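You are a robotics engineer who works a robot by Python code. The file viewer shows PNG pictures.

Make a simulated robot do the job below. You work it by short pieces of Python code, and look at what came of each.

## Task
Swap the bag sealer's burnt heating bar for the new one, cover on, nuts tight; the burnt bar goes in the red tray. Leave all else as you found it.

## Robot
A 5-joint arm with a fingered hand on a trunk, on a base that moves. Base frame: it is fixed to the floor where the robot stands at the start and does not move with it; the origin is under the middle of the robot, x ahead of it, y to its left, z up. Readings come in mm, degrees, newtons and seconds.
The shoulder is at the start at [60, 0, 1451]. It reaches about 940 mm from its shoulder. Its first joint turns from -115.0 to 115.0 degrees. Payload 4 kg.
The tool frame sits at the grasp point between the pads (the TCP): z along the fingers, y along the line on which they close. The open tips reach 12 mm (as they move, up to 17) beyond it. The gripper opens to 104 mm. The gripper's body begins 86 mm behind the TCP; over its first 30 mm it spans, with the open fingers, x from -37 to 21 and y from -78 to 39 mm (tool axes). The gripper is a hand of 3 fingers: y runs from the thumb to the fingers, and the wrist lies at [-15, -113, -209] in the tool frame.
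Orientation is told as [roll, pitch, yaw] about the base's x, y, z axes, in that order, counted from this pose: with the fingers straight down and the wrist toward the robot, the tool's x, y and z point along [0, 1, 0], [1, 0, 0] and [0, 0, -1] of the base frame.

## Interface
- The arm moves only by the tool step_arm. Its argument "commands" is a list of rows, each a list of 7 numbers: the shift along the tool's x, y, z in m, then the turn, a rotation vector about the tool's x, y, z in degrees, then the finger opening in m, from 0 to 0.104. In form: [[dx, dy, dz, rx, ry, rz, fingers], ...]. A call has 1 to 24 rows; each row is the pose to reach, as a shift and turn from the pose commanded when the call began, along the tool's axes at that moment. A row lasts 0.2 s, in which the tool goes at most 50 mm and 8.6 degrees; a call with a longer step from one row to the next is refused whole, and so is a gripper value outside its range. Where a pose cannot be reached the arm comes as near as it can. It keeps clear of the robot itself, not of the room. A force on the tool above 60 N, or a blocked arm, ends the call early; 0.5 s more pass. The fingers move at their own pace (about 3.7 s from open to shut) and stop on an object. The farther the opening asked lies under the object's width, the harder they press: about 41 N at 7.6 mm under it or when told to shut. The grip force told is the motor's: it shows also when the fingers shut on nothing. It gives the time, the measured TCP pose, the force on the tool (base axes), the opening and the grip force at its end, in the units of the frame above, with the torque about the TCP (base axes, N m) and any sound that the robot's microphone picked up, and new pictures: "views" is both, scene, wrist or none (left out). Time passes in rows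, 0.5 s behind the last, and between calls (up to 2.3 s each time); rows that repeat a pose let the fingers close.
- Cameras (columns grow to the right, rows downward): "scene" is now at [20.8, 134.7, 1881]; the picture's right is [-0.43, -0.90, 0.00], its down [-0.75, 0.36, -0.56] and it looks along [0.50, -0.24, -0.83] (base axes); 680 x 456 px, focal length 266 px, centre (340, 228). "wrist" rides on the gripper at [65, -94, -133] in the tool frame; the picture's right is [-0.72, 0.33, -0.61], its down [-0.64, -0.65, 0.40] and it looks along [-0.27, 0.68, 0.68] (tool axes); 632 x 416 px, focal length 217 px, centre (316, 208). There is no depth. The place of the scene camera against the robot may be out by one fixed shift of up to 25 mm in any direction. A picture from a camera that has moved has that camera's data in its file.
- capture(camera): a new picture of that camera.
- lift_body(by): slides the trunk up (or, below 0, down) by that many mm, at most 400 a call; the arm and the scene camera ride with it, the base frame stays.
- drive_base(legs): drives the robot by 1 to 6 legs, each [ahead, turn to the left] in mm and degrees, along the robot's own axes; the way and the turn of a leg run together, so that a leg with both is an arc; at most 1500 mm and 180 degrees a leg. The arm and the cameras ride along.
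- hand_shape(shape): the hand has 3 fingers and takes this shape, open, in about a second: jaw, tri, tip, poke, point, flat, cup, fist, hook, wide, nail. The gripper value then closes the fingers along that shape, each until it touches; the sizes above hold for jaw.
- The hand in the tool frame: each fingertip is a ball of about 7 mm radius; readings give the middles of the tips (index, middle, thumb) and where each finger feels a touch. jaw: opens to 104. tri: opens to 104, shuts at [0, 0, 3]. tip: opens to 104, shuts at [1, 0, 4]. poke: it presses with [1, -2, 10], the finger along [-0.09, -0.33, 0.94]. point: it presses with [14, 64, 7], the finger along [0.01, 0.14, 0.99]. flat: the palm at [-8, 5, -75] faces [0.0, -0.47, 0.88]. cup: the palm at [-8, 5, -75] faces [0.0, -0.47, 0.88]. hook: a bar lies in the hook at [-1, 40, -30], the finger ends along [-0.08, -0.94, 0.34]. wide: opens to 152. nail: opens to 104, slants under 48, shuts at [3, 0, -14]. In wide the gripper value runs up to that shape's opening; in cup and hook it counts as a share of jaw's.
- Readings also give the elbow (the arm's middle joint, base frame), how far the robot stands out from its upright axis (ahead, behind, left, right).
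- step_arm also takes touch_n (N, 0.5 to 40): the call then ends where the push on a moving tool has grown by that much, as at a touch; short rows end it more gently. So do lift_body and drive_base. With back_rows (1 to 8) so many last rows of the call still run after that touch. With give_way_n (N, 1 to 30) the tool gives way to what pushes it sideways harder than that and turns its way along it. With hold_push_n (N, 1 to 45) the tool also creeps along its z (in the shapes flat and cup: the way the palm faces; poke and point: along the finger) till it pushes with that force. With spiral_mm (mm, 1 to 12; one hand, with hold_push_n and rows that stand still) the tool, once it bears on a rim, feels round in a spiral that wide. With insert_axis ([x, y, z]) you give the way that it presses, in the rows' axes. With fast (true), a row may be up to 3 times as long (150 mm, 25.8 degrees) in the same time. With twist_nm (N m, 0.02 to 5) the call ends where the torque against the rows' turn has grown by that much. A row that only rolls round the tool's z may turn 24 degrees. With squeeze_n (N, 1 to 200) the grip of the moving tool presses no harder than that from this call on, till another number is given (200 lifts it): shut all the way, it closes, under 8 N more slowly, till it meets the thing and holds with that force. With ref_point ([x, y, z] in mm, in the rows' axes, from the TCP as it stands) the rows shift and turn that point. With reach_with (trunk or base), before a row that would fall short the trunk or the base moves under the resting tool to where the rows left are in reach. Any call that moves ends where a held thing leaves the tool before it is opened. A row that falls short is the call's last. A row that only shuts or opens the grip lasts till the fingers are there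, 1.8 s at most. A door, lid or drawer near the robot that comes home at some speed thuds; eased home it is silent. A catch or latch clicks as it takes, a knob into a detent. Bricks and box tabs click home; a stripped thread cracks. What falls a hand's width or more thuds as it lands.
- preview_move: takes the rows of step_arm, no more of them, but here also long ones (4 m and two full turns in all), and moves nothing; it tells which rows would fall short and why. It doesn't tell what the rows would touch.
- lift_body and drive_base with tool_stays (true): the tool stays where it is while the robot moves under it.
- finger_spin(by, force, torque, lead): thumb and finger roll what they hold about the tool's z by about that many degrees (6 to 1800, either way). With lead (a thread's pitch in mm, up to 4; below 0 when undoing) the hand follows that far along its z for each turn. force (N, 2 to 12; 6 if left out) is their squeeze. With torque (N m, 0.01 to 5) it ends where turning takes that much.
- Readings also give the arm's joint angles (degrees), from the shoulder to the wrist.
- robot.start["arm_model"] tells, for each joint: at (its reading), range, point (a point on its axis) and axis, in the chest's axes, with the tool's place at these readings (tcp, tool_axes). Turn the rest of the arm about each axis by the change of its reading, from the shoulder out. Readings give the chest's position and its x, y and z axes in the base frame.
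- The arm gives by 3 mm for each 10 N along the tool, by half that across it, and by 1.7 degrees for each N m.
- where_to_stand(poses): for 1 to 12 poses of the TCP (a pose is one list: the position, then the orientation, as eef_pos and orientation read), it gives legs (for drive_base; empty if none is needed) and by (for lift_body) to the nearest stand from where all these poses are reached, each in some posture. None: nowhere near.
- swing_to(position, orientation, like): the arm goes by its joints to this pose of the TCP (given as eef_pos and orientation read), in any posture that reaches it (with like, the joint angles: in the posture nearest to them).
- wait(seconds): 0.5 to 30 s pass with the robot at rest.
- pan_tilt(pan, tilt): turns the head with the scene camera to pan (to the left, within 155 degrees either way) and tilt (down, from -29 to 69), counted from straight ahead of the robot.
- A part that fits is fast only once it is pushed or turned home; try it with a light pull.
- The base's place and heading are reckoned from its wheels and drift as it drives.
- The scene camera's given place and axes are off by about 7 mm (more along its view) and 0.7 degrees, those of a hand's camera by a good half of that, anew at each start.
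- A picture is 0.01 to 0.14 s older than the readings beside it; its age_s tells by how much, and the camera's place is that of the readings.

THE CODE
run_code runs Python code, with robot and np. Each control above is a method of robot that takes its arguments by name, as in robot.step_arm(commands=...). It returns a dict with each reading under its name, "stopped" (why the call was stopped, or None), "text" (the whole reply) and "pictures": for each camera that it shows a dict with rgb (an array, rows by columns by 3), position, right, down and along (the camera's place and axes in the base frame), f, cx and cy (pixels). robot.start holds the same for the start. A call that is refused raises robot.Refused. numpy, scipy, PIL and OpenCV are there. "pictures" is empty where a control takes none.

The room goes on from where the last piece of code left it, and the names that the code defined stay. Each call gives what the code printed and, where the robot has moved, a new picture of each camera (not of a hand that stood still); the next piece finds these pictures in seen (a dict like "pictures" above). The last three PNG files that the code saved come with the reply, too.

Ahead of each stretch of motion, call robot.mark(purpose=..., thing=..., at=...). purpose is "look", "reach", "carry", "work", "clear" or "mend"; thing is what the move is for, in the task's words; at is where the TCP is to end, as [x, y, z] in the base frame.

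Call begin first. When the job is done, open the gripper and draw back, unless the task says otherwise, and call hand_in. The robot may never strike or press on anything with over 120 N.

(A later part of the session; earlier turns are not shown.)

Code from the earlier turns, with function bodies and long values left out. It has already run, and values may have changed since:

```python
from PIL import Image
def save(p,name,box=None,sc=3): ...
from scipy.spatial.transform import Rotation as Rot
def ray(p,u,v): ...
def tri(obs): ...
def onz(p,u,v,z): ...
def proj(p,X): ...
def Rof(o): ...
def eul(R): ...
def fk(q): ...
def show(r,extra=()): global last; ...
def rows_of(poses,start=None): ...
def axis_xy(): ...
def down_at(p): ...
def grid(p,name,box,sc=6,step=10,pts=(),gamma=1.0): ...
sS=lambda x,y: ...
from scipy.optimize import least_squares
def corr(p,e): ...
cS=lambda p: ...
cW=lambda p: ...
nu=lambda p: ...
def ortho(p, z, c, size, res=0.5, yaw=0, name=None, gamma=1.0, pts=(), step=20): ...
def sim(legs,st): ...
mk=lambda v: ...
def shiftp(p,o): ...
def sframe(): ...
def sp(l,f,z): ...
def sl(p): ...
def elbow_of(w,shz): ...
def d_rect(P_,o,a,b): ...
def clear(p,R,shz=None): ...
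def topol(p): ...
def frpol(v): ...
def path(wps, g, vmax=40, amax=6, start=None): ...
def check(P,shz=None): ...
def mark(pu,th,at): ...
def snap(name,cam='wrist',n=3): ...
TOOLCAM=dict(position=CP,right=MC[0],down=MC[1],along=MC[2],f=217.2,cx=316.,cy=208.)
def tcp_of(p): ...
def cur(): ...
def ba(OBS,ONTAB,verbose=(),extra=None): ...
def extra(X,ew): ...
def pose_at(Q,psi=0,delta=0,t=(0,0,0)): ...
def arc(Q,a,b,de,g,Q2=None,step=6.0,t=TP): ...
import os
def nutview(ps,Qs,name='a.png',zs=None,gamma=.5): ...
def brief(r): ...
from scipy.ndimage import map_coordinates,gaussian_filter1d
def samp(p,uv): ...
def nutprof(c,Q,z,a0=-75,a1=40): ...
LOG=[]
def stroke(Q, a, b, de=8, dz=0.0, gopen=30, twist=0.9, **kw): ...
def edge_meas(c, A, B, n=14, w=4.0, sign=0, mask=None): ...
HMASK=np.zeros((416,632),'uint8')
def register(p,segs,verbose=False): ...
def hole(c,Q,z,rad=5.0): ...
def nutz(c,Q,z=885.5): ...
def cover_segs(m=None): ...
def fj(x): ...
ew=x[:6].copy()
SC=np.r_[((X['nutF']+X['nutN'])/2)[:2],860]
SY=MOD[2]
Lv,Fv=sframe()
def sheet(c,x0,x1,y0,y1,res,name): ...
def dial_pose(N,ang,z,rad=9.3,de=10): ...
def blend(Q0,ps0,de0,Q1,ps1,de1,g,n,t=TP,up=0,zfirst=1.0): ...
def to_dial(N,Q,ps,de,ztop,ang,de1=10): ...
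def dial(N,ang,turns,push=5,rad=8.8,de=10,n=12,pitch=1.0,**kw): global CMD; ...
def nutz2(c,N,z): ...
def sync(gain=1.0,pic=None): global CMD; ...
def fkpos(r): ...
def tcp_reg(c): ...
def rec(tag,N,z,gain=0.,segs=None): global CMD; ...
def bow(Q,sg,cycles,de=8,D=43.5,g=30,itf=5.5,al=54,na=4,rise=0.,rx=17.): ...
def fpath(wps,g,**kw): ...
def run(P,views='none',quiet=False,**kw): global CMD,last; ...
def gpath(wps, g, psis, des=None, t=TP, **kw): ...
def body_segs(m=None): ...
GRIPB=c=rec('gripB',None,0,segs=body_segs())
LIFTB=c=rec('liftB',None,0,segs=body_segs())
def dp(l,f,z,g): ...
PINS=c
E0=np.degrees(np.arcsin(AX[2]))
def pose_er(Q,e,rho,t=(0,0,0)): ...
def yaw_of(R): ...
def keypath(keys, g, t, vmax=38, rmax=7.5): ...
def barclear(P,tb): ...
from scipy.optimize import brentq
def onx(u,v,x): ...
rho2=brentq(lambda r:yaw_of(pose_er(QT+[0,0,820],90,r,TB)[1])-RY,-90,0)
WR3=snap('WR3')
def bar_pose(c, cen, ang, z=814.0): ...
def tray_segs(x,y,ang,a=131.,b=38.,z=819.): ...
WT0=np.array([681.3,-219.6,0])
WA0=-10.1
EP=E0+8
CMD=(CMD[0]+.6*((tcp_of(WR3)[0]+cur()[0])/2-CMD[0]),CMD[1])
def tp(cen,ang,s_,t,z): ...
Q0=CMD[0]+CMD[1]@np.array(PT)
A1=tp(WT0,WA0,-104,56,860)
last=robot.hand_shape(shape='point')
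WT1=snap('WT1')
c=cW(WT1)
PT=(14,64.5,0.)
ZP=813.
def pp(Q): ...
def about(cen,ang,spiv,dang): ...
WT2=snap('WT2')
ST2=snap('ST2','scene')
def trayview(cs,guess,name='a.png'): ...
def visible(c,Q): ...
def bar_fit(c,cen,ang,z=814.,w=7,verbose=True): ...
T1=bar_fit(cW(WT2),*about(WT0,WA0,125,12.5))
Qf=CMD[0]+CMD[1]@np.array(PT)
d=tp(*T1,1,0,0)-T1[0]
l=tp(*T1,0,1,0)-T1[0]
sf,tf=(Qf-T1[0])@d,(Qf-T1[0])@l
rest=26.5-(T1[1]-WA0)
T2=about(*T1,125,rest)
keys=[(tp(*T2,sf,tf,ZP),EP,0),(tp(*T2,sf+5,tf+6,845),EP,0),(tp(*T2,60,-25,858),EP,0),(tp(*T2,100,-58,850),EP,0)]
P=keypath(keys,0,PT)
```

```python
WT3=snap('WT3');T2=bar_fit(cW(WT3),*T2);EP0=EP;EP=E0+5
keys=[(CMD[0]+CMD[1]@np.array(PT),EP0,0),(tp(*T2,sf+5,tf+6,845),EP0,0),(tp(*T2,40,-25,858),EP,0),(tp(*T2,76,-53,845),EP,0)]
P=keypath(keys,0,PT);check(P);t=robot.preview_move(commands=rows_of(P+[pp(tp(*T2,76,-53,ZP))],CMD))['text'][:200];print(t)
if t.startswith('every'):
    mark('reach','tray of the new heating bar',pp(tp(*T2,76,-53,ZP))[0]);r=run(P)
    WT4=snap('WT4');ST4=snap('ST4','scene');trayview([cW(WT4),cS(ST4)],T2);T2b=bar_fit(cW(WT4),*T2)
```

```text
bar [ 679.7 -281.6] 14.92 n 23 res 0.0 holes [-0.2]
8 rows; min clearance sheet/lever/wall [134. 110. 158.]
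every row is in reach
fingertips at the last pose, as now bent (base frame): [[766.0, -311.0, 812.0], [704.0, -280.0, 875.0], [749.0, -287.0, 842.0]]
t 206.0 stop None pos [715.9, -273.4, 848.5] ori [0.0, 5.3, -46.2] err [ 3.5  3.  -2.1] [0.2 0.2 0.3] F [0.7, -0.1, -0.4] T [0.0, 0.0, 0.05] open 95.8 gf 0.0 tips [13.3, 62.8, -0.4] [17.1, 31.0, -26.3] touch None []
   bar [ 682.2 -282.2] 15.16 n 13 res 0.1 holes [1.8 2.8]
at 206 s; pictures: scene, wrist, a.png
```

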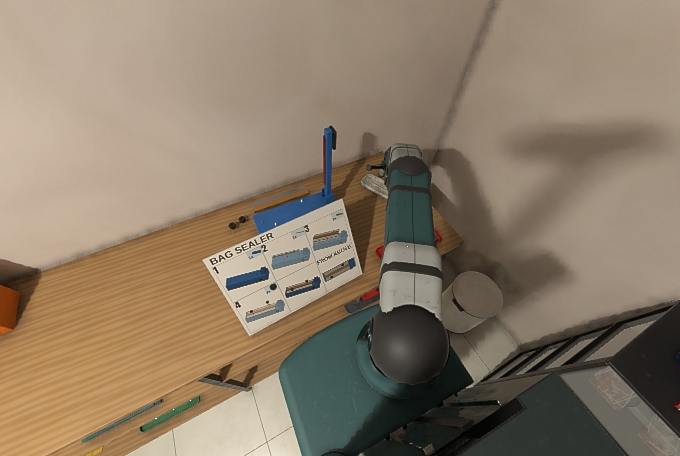

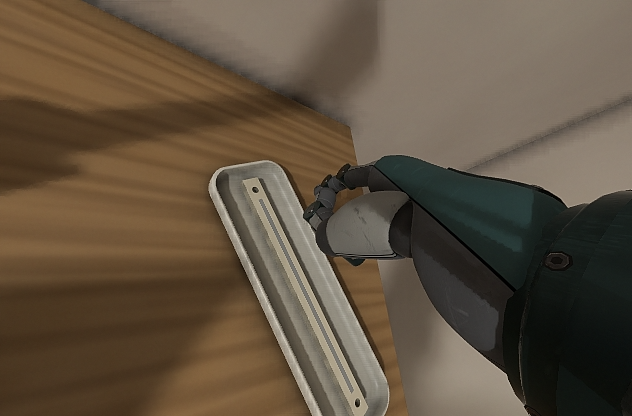

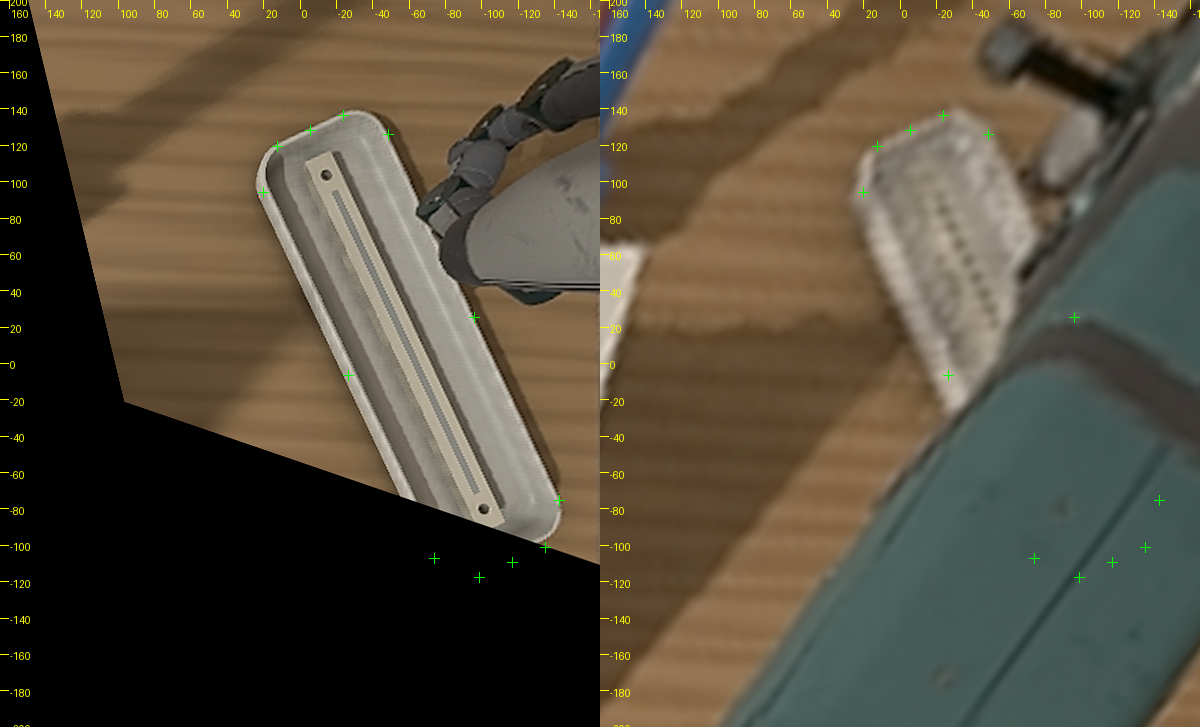

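```python
CMD=(CMD[0]+.5*((tcp_of(WT4)[0]+cur()[0])/2-CMD[0]),CMD[1]);T2=T2b
def miss(T): return yaw_of(down_at(T[0]))+90-0.4-T[1]
need=brentq(lambda a:miss(about(*T2,-125,a)),0,60);print(need)
P=[pp(tp(*T2,76,t,z)) for t,z in ((-53,838),(-53,825),(-51,815),(-47,ZP))]
aa=(need-2.5)*np.array([0,.05,.13,.23,.34,.45,.56,.67,.77,.86,.93,.98,1]);P+=[pp(tp(*about(*T2,-125,a),76,-42,ZP)) for a in aa];check(P)
mark('work','tray of the new heating bar',P[-1][0]);r=run(P,touch_n=5)
WT5=snap('WT5');ST5=snap('ST5','scene');T3=about(*T2,-125,aa[-1]);trayview([cW(WT5),cS(ST5)],T3);T3=bar_fit(cW(WT5),*T3);print(miss(T3))
```

```text
27.035937657036428
17 rows; min clearance sheet/lever/wall [105.  74. 156.]
t 211.6 stop None pos [684.2, -186.8, 818.3] ori [-0.1, 5.2, -42.7] err [-2.1 -1.2 -0.3] [ 0.1  0.2 -0.1] F [1.1, -0.1, -0.2] T [0.02, -0.01, 0.01] open 95.8 gf 0.0 tips [13.3, 62.8, -0.4] [17.1, 31.0, -26.3] touch None []
   bar [ 657.2 -227.2] 38.02 n 9 res 0.03 holes [3.9 5.1]
4.57906702406364
at 212 s; pictures: scene, wrist, a.png
```

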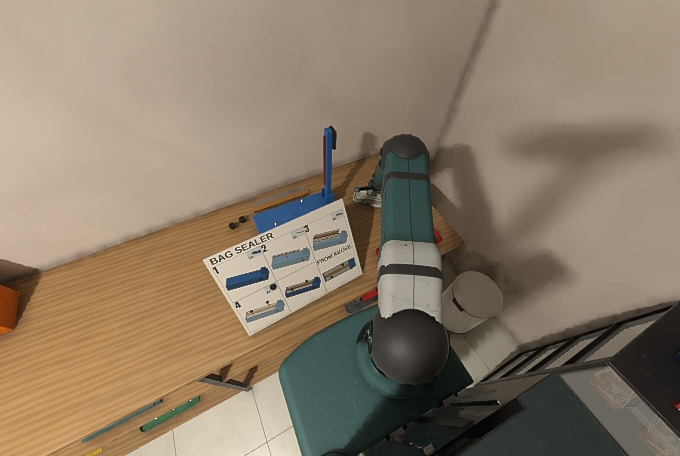

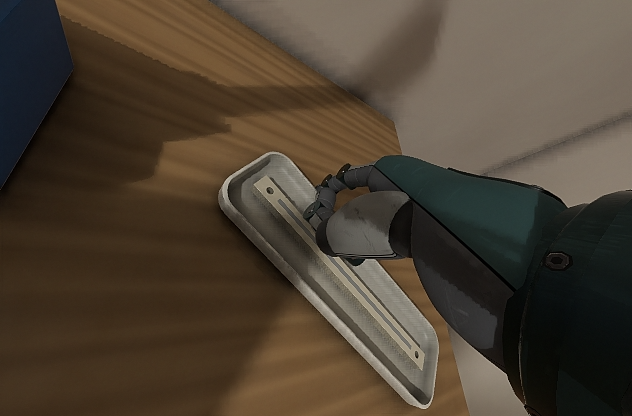

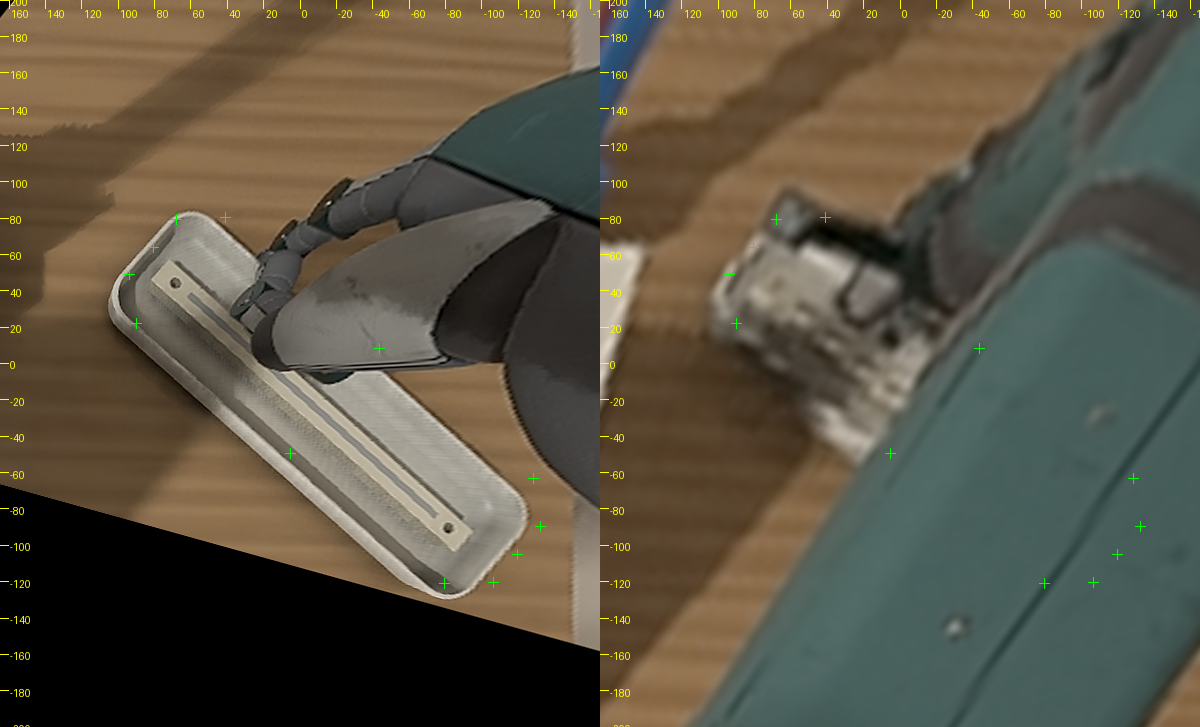

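```python
def finger_st(T):
    Qf=CMD[0]+CMD[1]@np.array(PT);d=tp(*T,1,0,0)-T[0];l=tp(*T,0,1,0)-T[0];return (Qf-T[0])@d,(Qf-T[0])@l
sf,tf=finger_st(T3);print(sf,tf)
need=brentq(lambda a:miss(about(*T3,-145,a)),0,60)-.2
r=run([pp(tp(*about(*T3,-145,need*u),sf,tf,ZP)) for u in (.15,.4,.65,.85,1)])
WT6=snap('WT6');T4=bar_fit(cW(WT6),*about(*T3,-145,need));print(miss(T4),bar_pose(cW(WT6),*T4))
```

```text
72.84715010166482 -46.23713463268862
t 212.9 stop None pos [677.4, -171.1, 819.2] ori [0.0, 5.1, -42.3] err [-0.5 -0.2  0.6] [ 0.1  0.1 -0.1] F [0.3, -0.4, 0.4] T [-0.02, 0.01, -0.02] open 95.8 gf 0.0 tips [13.3, 62.8, -0.4] [17.1, 31.0, -26.3] touch None []
   bar [ 648.8 -219.9] 41.86 n 9 res 0.1 holes [-2.3 -0.9]
0.6428047700268493 (array([ 648.514812  , -219.51332513]), np.float64(41.78538482146959), np.float64(208.66391354564664))
at 213 s; pictures: scene, wrist
```

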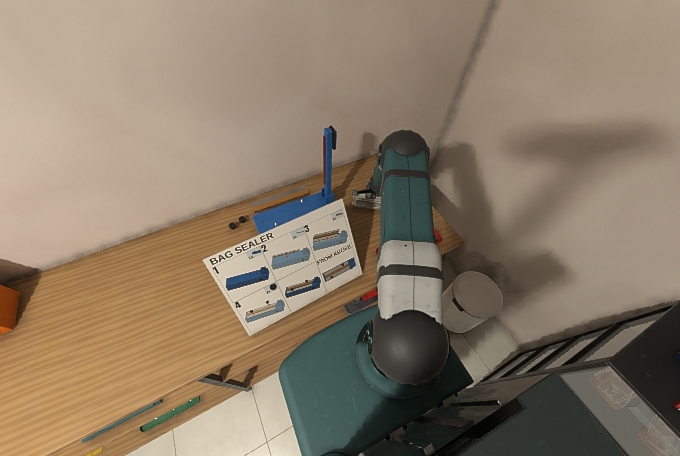

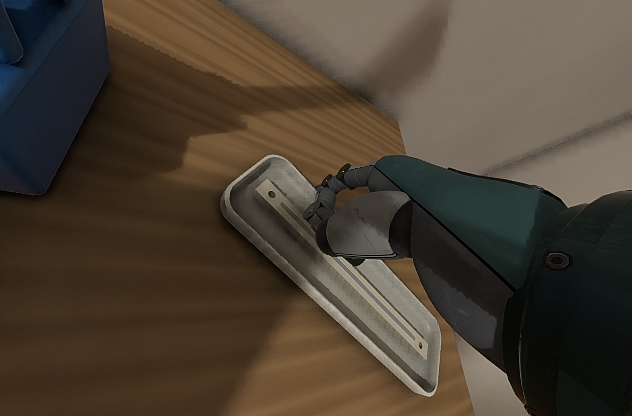

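```python
sf,tf=finger_st(T4);HB=np.r_[T4[0][:2],862];Rh=down_at(HB)
keys=[(CMD[0]+CMD[1]@np.array(PT),EP,0),(tp(*T4,sf-3,tf-6,838),EP,0),(HB+Rh@np.array(PT),E0,0)]
P=keypath(keys,0,PT,vmax=28);check(P);mark('reach','new heating bar',np.r_[T4[0][:2],817]);r=run(P)
last=robot.hand_shape(shape='jaw')
WN1=snap('WN1');T5=bar_fit(cW(WN1),*T4,z=813.3);print(miss(T5),tcp_of(WN1)[0]-CMD[0],cur()[0]-CMD[0])
# hand-relative correction: where the bar is as seen from the hand, carried into the commanded frame
def rel(Q,pic): return np.array(Q)+np.r_[(CMD[0]-tcp_of(pic)[0])[:2],0]
G=rel(T5[0],WN1)
r=run([(np.r_[G[:2],z],down_at(G),g) for z,g in ((860,60),(857,20),(853,18),(849,18),(845,18),(841,18),(838,18),(836,18))])
WN2=snap('WN2');T6=bar_fit(cW(WN2),*T5,z=813.3);p,R=tcp_of(WN2);print('bar in tool',R.T@(T6[0]+[0,0,813.3]-p),yaw_of(R)+90-T6[1],r['fingertips'])
ortho(cW(WN2),819,T6[0],(300,130),.25,T6[1]-90,'a.png',gamma=.7,step=10)
```

```text
5 rows; min clearance sheet/lever/wall [101.  81. 206.]
t 214.4 stop None pos [650.1, -221.7, 861.9] ori [-0.1, 0.0, -47.2] err [ 1.3 -1.8 -0.1] [-0.1  0.1 -0.1] F [0.4, 0.1, -0.2] T [0.0, 0.02, 0.01] open 95.8 gf 0.0 tips [13.3, 62.8, -0.4] [17.1, 31.0, -26.3] touch None []
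   bar [ 650.2 -219.4] 41.8 n 11 res 0.0 holes [1.2 1.4]
0.8162019793328952 [ 1.58648131 -1.54844967 -1.05357795] [ 1.25917332 -1.9228784  -0.3       ]
t 217.5 stop None pos [648.1, -219.1, 837.2] ori [0.0, 0.2, -47.1] err [-0.5 -1.3  1.2] [ 0.1  0.1 -0.1] F [0.2, 1.0, 0.0] T [0.0, 0.03, 0.02] open 19.9 gf 0.1 tips [6.0, 15.2, 4.3] [0.9, -19.0, 3.1] touch None []
   bar [ 650.2 -219.4] 41.74 n 9 res 0.0 holes [-0.1  0.2]
bar in tool [ 1.03086679  0.77855965 23.21697155] 1.1652304094048915 [[6.0, 15.2, 4.3], [-12.2, 15.7, 3.8], [0.9, -19.0, 3.1]]
at 217 s; pictures: scene, wrist, a.png
```

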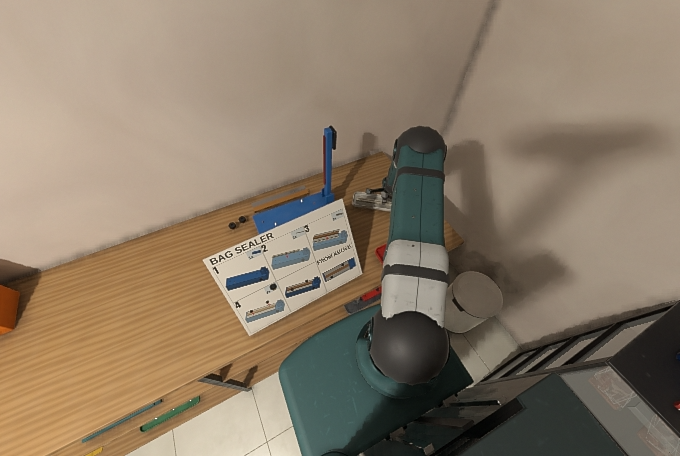

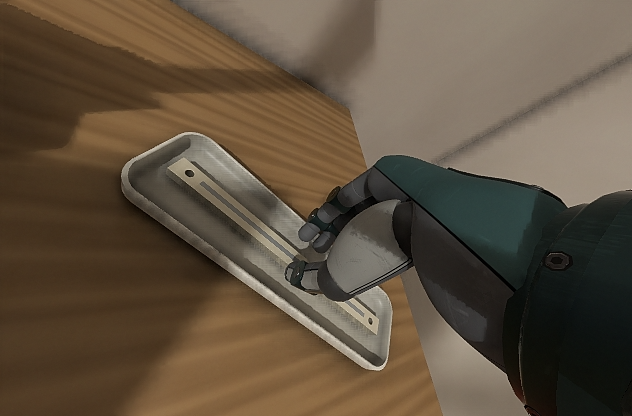

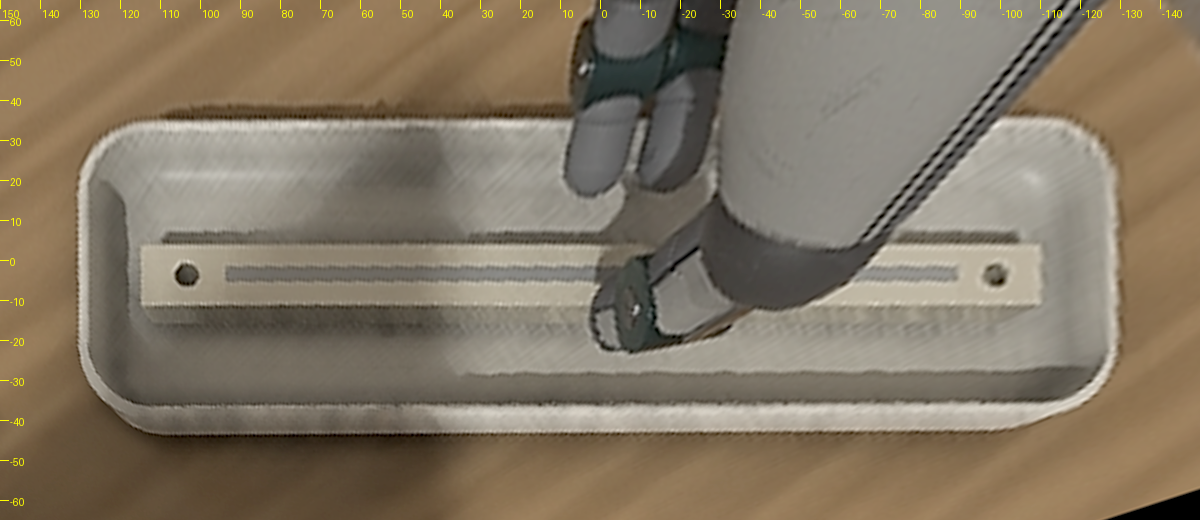

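```python
G=CMD[0]+CMD[1]@np.array([1.0,1.6,0]);RG=down_at(G);gz=lambda z,g:(np.r_[G[:2],z],RG,g)
r=run([gz(z,18) for z in (833,829,825,822,820,818,816.5,815,813.5,812)],touch_n=2.5);print(CMD[0])
WN3=snap('WN3');T7=bar_fit(cW(WN3),*T6,z=813.3);p,R=tcp_of(WN3);print('bar in tool',R.T@(T7[0]+[0,0,813.3]-p),yaw_of(R)+90-T7[1],r['fingertips'],bar_pose(cW(WN3),*T7,z=813.3))
grid(cW(WN3),'a.png',(260,190,370,300),7,10,gamma=.7)
```

```text
t 219.8 stop stopped in row 9: the force on the tool changed by as much as was asked; the commanded pose now lies on the row's line, as far along as the tool got pos [650.0, -220.0, 819.2] ori [-0.1, -0.2, -46.9] err [-0.4 -1.7  1.4] [-0.2 -0.1  0. ] F [0.0, -0.4, 0.5] T [-0.01, -0.06, -0.01] open 18.7 gf 0.0 tips [5.5, 16.4, 4.4] [0.6, -16.0, 3.3] touch [None, [-11.2, 34.1, 0.7], None] []
[ 650.38682793 -218.32187599  817.775     ]
   bar [ 649.6 -217.7] 41.9 n 9 res 0.0 holes [-0.5  1.8]
bar in tool [ 0.93522398 -1.22897125  3.73917002] 1.1484428437091339 [[5.5, 16.4, 4.4], [-12.2, 15.7, 3.8], [0.6, -16.0, 3.3]] (array([ 649.31600345, -217.40052205]), np.float64(41.904939832824944), np.float64(207.77013111971812))
at 220 s; pictures: scene, wrist, a.png
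```

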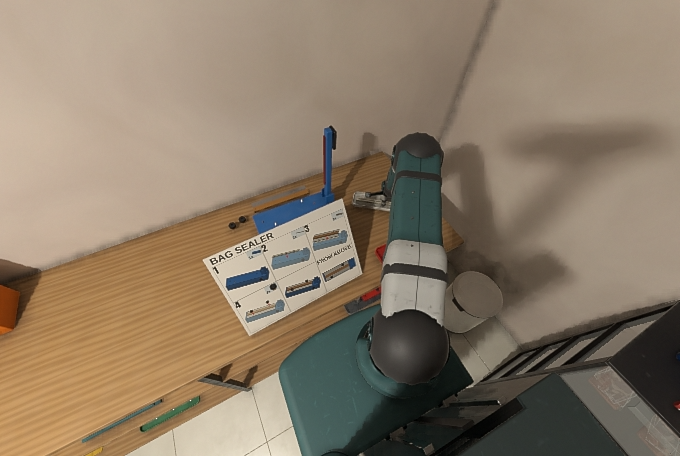

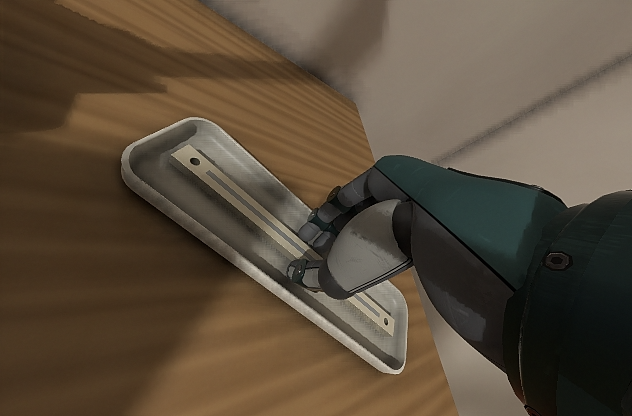

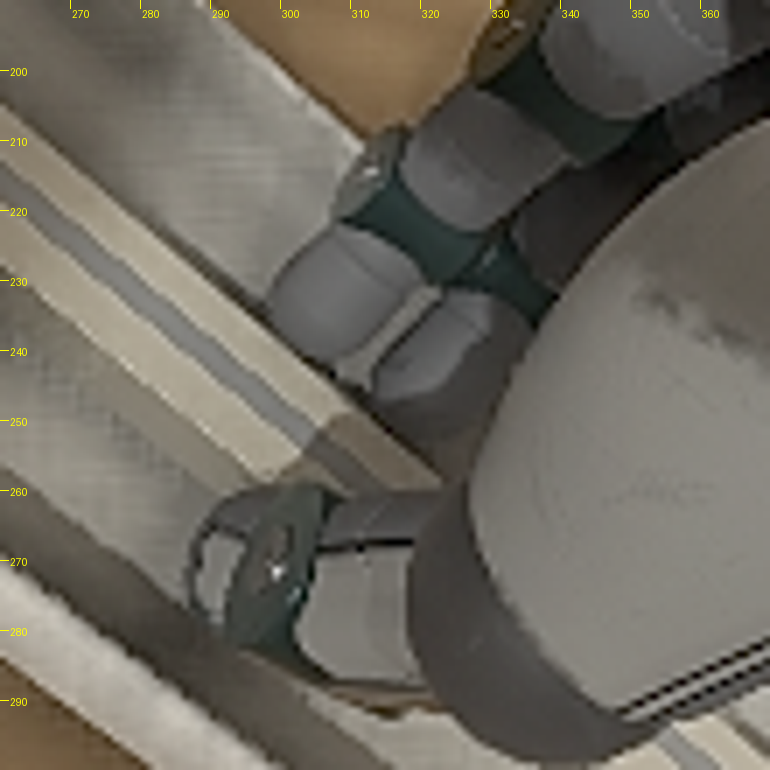

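```python
def bar_in_tool(pic,guess=((105,0,3),(-105,0,3))):
    c=corr(TOOLCAM,ew);c['rgb']=pic['rgb'];H=[np.r_[hole(c,g,g[2],5.5),g[2]] for g in guess]
    return H,np.linalg.norm(H[0]-H[1])
z0=CMD[0][2];G=CMD[0]+CMD[1]@np.array([0.6,-1.8,0])
r=run([gz(z0,15),gz(z0-1.3,15),gz(z0-2.8,15),gz(z0-2.8,0),gz(z0-2.8,0),gz(z0-2.8,0)],squeeze_n=13);print(r['fingertips'])
WN4=snap('WN4');print(bar_in_tool(WN4),'old',bar_in_tool(GRIPB))
```

```text
t 221.0 stop None pos [649.1, -217.5, 817.9] ori [-0.1, -0.2, -46.9] err [-0.5 -0.9  2.9] [-0.2 -0.1  0. ] F [-0.38, 1.0, 5.52] T [-0.01, 0.02, 0.0] open 16.4 gf 5.4 tips [4.9, 13.3, 2.9] [-0.1, -12.5, 2.6] touch [[7.0, 6.9, 4.5], [-10.1, 8.0, 5.7], [0.8, -8.2, 4.2]] []
[[4.9, 13.3, 2.9], [-10.8, 13.8, 4.5], [-0.1, -12.5, 2.6]]
([array([104.28859579,  -1.41050996,   3.        ]), array([-103.37152449,   -3.43365066,    3.        ])], np.float64(207.66997532991448)) old ([array([105.00752229,   1.1237236 ,   3.        ]), array([-107.39832947,   -1.47469245,    3.        ])], np.float64(212.4217447183631))
at 221 s; pictures: scene, wrist
```

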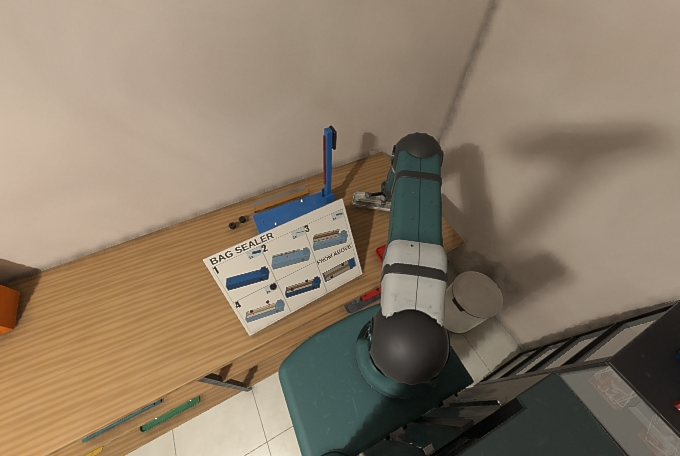

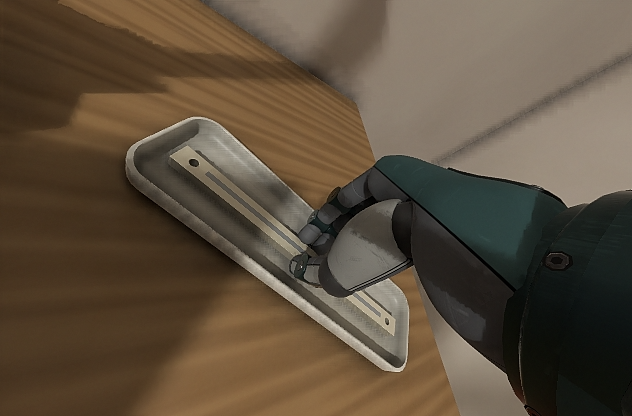

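```python
mark('mend','new heating bar',np.r_[G[:2],814])
G=CMD[0]+CMD[1]@np.array([0,-.8,0])
r=run([gz(816.5,20),gz(816.5,20),gz(815.5,20),gz(814.5,20),gz(813.8,20),gz(813.8,20)]);print(r['fingertips'])
WN5=snap('WN5');print(bar_in_tool(WN5));ortho(cW(WN5),818,T6[0],(300,130),.25,T6[1]-90,'a.png',gamma=.7,step=10)
```

```text
t 222.3 stop None pos [648.4, -217.5, 815.4] ori [0.1, 0.0, -47.0] err [-0.6 -1.5  1.6] [ 0.1 -0.1 -0.1] F [-0.2, 0.4, 1.9] T [-0.03, -0.02, 0.0] open 20.0 gf 0.0 tips [6.2, 15.6, 3.3] [-0.5, -14.4, 2.1] touch [None, [-7.2, 13.1, 12.1], [0.7, -10.9, 4.5]] []
[[6.2, 15.6, 3.3], [-10.4, 15.2, 4.0], [-0.5, -14.4, 2.1]]
([array([104.9232936 ,   0.89452885,   3.        ]), array([-107.17293318,   -0.80744942,    3.        ])], np.float64(212.10305547994258))
at 222 s; pictures: scene, wrist, a.png
```

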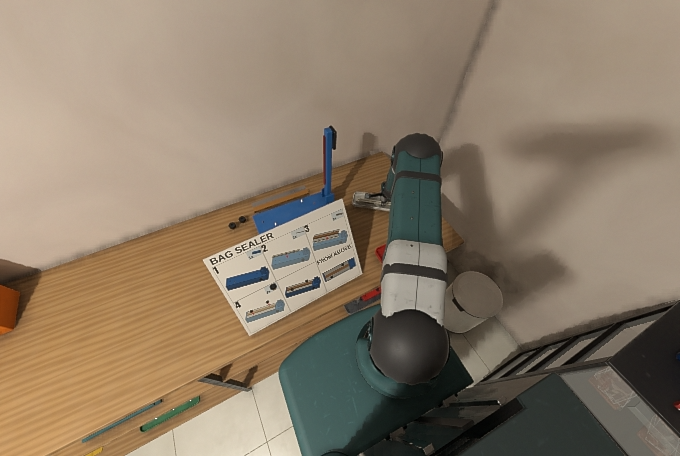

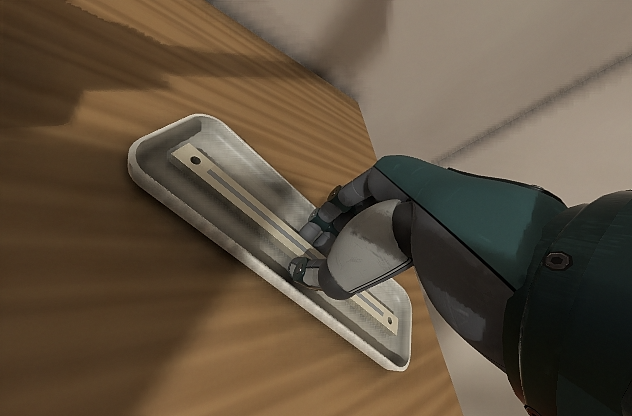

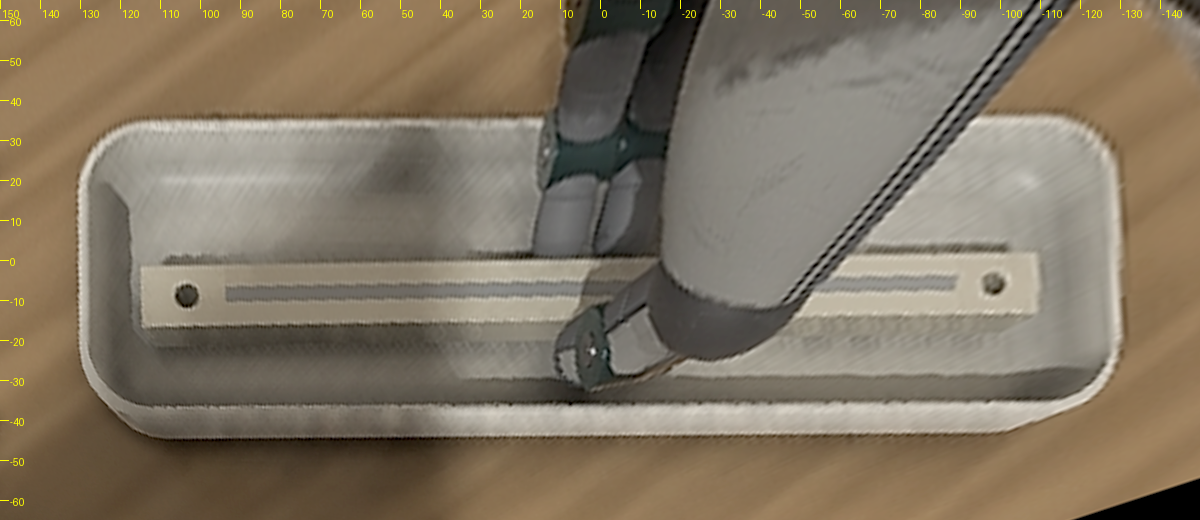

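```python
r=run([gz(814,20)]+[gz(814,0)]*5,squeeze_n=14);print(r['fingertips']);WN6=snap('WN6');print(bar_in_tool(WN6))
if r['grasp_force']>9:
    mark('carry','new heating bar',sp(0,0,872))
    r=run([gz(z,0) for z in (817,823,831,839,848)]);WN7=snap('WN7');print(bar_in_tool(WN7))
```

```text
t 224.4 stop None pos [648.9, -217.9, 815.8] ori [0.1, -0.1, -47.0] err [-0.1 -1.9  1.8] [-0.  -0.1 -0.1] F [0.06, -0.29, 2.32] T [0.02, 0.0, 0.02] open 11.4 gf 13.7 tips [5.4, 10.1, 3.6] [0.2, -16.2, 2.8] touch [[7.0, 5.7, 4.8], [-11.5, 4.5, 3.2], [-0.3, -11.4, 2.6]] []
[[5.4, 10.1, 3.6], [-10.8, 10.0, 3.5], [0.2, -16.2, 2.8]]
([array([104.7552083 ,  -3.47623452,   3.        ]), array([-106.80442295,   -2.65556892,    3.        ])], np.float64(211.5612229794914))
t 225.9 stop None pos [648.7, -217.8, 847.2] ori [0.1, 0.0, -47.0] err [-0.3 -1.8 -0.8] [ 0.1 -0.1 -0.1] F [0.0, -0.4, -0.5] T [-0.01, 0.02, 0.03] open 11.0 gf 14.2 tips [5.4, 10.1, 3.6] [0.2, -16.2, 2.8] touch [[5.7, 4.4, 3.6], [-11.7, 4.5, 5.0], [-0.5, -10.7, 3.1]] []
([array([105.50973935,  -1.94449169,   3.        ]), array([-103.79309153,   -3.26288929,    3.        ])], np.float64(209.30698312832425))
at 226 s; pictures: scene, wrist
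```

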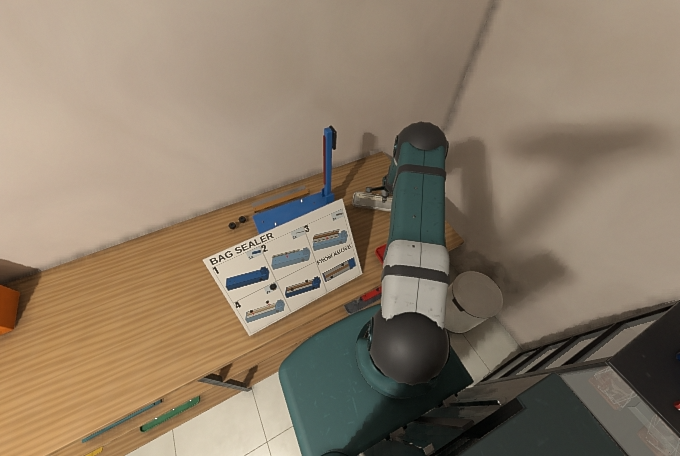

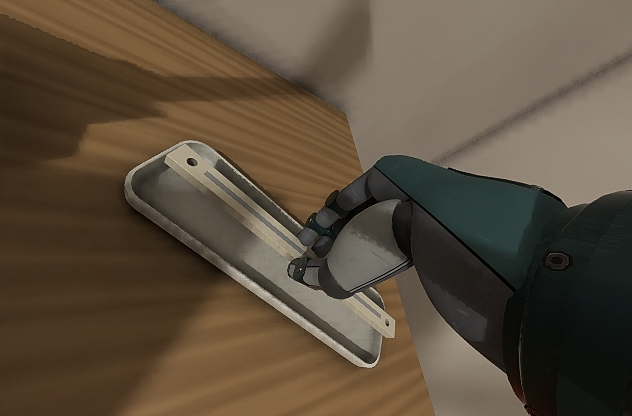

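```python
TB=(0,-2.5,7);Q0=CMD[0]+CMD[1]@np.array(TB)
keys=[(Q0,E0,0),(frpol([np.radians(-45),560,1050]),E0,0),(frpol([np.radians(-31),500,1118]),E0,0),(frpol([np.radians(-11),530,1112]),E0,0),(sp(14,-10,1020),E0,0),(sp(2,0,895),E0,0)]
P=keypath(keys,0,TB,vmax=38);check(P);barclear(P,TB);t=robot.preview_move(commands=rows_of(P[:24],CMD))['text'][:200];print(t)
if t.startswith('every'):
    if len(P)>24: P=keypath(keys,0,TB,vmax=38*(len(P)-1.4)/22.4);print(len(P))
    r=run(P);c=rec('overP',None,0,gain=.8,segs=body_segs());print(bar_in_tool(c))
    ortho(c,868.5,SC,(290,110),.22,SY,'b.png',gamma=.6,step=10,pts=[sp(105,0,0),sp(-105,0,0)])
    grid(c,'a.png',(155,130,225,200),12,10,gamma=.7);grid(c,'c.png',(345,285,415,355),12,10,gamma=.7)
```

```text
24 rows; min clearance sheet/lever/wall [ 50.  41. 128.]
bar clearance sheet/lever [57. 28.]
every row is in reach
fingertips at the last pose, as now bent (base frame): [[818.0, 148.0, 898.0], [815.0, 131.0, 898.0], [791.0, 147.0, 899.0]]
t 231.2 stop None pos [807.2, 143.4, 903.4] ori [-0.1, 0.1, -10.6] err [-2.8 -0.4  1.4] [-0.1  0.1  0.3] F [-0.6, -0.5, -1.0] T [0.05, -0.02, 0.03] open 11.3 gf 14.0 tips [5.4, 10.1, 3.6] [0.2, -16.2, 2.8] touch [[6.2, 4.9, 3.7], [-10.2, 4.5, 2.3], [-0.2, -10.3, 2.5]] []
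    overP  reg err [-1.6 -0.5  0.4] cam err [-1.8  0.1 -0.7]
([array([105.49350943,  -3.14168059,   3.        ]), array([-104.64276271,   -3.13785959,    3.        ])], np.float64(210.13627217573858))
at 231 s; pictures: scene, wrist, b.png, a.png, c.png
```

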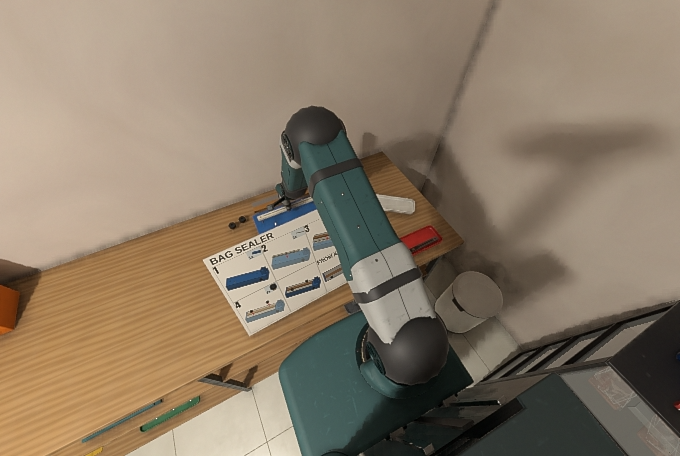

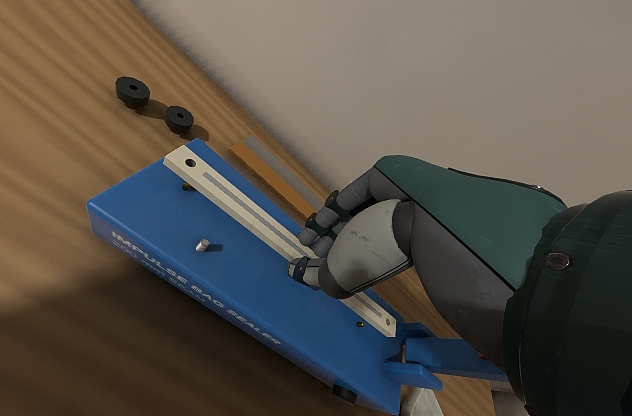

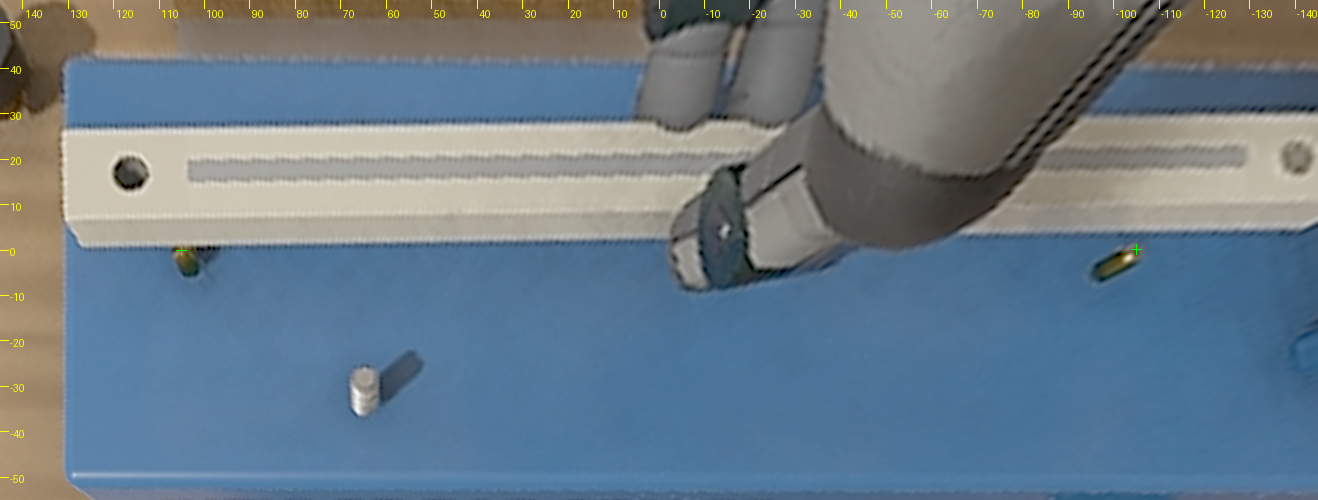

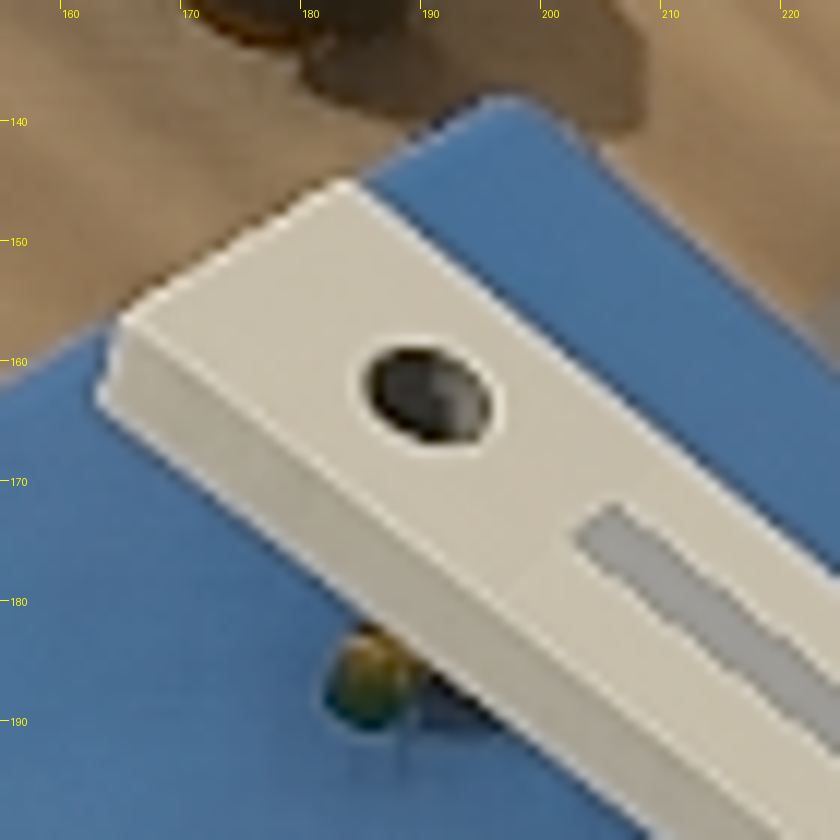

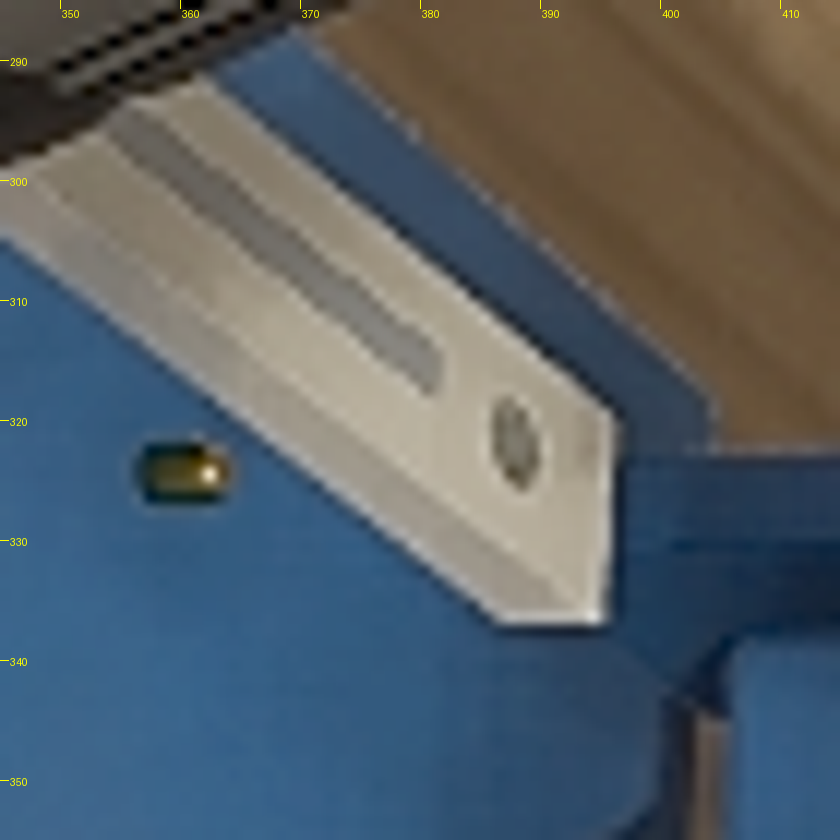

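```python
def ring(c,Q,z,r0=3.0):
    Q=np.array(Q[:2],float);an=np.radians(np.arange(0,360,10));rr=np.arange(r0-1.5,r0+1.6,.05)
    for _ in range(3):
        Pw=np.stack([Q[0]+np.outer(np.cos(an),rr),Q[1]+np.outer(np.sin(an),rr),np.full((len(an),len(rr)),z)],-1)
        I=samp(c,proj(c,Pw.reshape(-1,3)).reshape(len(an),len(rr),2)).mean(-1);G=gaussian_filter1d(I,6,axis=1,order=1,mode='nearest');re=rr[G.argmax(1)]
        x=least_squares(lambda x:x[0]*np.cos(an)+x[1]*np.sin(an)+x[2]-re,[0,0,r0],loss='soft_l1',f_scale=.15).x;Q=Q+x[:2]
    return np.r_[Q,z],x[2]
def holes3d(pic,cen=None):
    c=corr(TOOLCAM,ew);c['rgb']=pic['rgb'];H=[ring(c,h,3.)[0] for h in bar_in_tool(pic)[0]];o=c['position']
    at=lambda h,z:o+(h-o)*(z-o[2])/(h[2]-o[2])
    def f(z):
        a,b=at(H[0],z[0]),at(H[1],z[1]);return np.r_[(np.linalg.norm(a-b)-210)*5,((a+b)/2-cen) if cen is not None else [z[0]-z[1]]]
    z=least_squares(f,[3,3]).x;return at(H[0],z[0]),at(H[1],z[1])
a,b=holes3d(WN6);CEN=(a+b)/2;print(a.round(2),b.round(2))
print([h.round(2) for h in holes3d(WN7,CEN)]);HL,HR=holes3d(c,CEN);print(HL.round(2),HR.round(2))
# pin positions: from the old bar's holes while it was mounted
for t_,p_ in LOG:
    if t_ in('overB','atB'):
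        cc=register(p_,body_segs());print(t_,[(sl(ring(cc,sp(l,0,0),869.3)[0])) for l in (105,-105)],tcp_reg(cc)[0][2])
ims=[]
for cc in (PINS,LIFTB,c):
    row=[]
    for l in (105,-105):
        ortho(cc,861,sp(l,0,0),(30,30),.08,SY,'/tmp/t.png',gamma=.6,step=5,pts=[sp(l,0,0)]);row.append(np.array(Image.open('/tmp/t.png')))
    ims.append(np.vstack(row))
os.remove('/tmp/t.png');Image.fromarray(np.hstack(ims)).save('a.png')
```

```text
[104.49  -3.96   2.13] [-105.51   -3.06    2.13]
[array([104.36,  -3.95,  -0.32]), array([-105.57,   -3.09,    4.73])]
[104.68  -4.61   0.63] [-105.3    -2.75    3.55]
overB [array([105.1,   0.4, 869.3]), array([-105.1,   -0.7,  869.3])] 879.1290699280785
atB [array([105.1,   0.3, 869.3]), array([-105.3,   -0.7,  869.3])] 872.6132996237302
at 231 s; pictures: a.png
```

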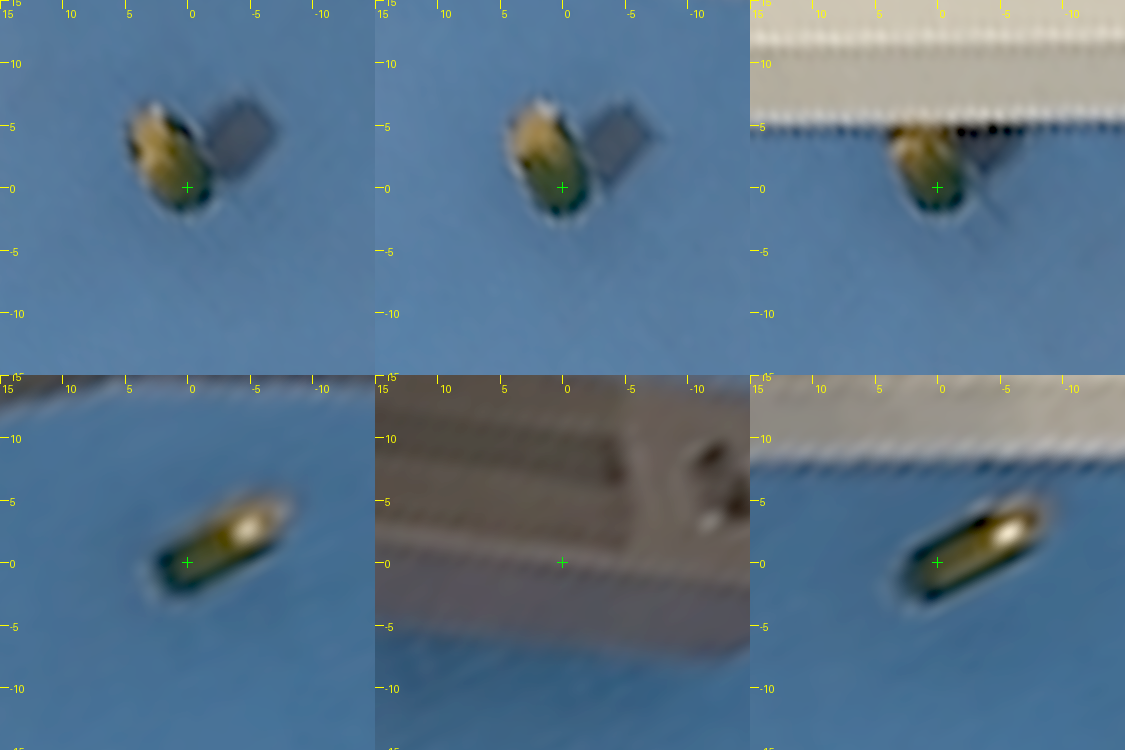

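```python
PL,PR=sp(105.1,.3,0),sp(-105.1,-.6,0);TH=np.array([0,0,8.8])
def fit_psi(HL,HR,z):
    def g(ps): p,R=pose_at(PR+[0,0,z],ps,0,HR+TH);return (p+R@(HL+TH)-PL)@Fv
    return brentq(g,-8,8)
def state(tag,gain=0.):
    c=rec(tag,None,0,gain=gain,segs=body_segs());HL,HR=holes3d(c,CEN);p,R=tcp_reg(c)
    print('    in tool',HL.round(1),HR.round(1),'hole bottoms',sl(p+R@(HL+TH)),sl(p+R@(HR+TH)),'rot err',Rot.from_matrix(R@CMD[1].T).as_rotvec(degrees=True).round(2));return c,HL,HR
ps=fit_psi(HL,HR,873)-.15;print(ps)
p0,R0_=CMD;Qs=p0+R0_@(HR+TH);Qe=PR+[0,0,873.5]
P=[(*pose_at(Qs+(Qe-Qs)*[min(1,1.4*u),min(1,1.4*u),u],ps*min(1,1.4*u),0,HR+TH),0) for u in (.12,.35,.6,.8,.93,1)]
r=run(P);c,HL,HR=state('pre',gain=1.)
grid(c,'a.png',(155,130,225,200),10,10,gamma=.7);grid(c,'c.png',(345,285,415,355),10,10,gamma=.7)
```

```text
-1.312228878536325
t 232.9 stop None pos [809.3, 142.3, 888.9] ori [0.7, 0.1, -12.1] err [-1.6  0.8  1.2] [-0.3  0.2  0.4] F [0.2, 0.4, 0.1] T [0.01, -0.01, -0.04] open 11.3 gf 13.7 tips [5.4, 10.1, 3.6] [0.2, -16.2, 2.8] touch [[5.8, 4.7, 3.9], [-10.3, 5.6, 3.2], [0.5, -10.8, 2.7]] []
    pre  reg err [-0.2 -0.2  0. ] cam err [-0.3  0.   0.1]
    in tool [104.7  -4.6   0.7] [-105.3   -2.8    3.5] hole bottoms [104.6   0.3 879.8] [-105.3   -0.3  873.7] rot err [-0.07  0.15  0.29]
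at 233 s; pictures: scene, wrist, a.png, c.png
```

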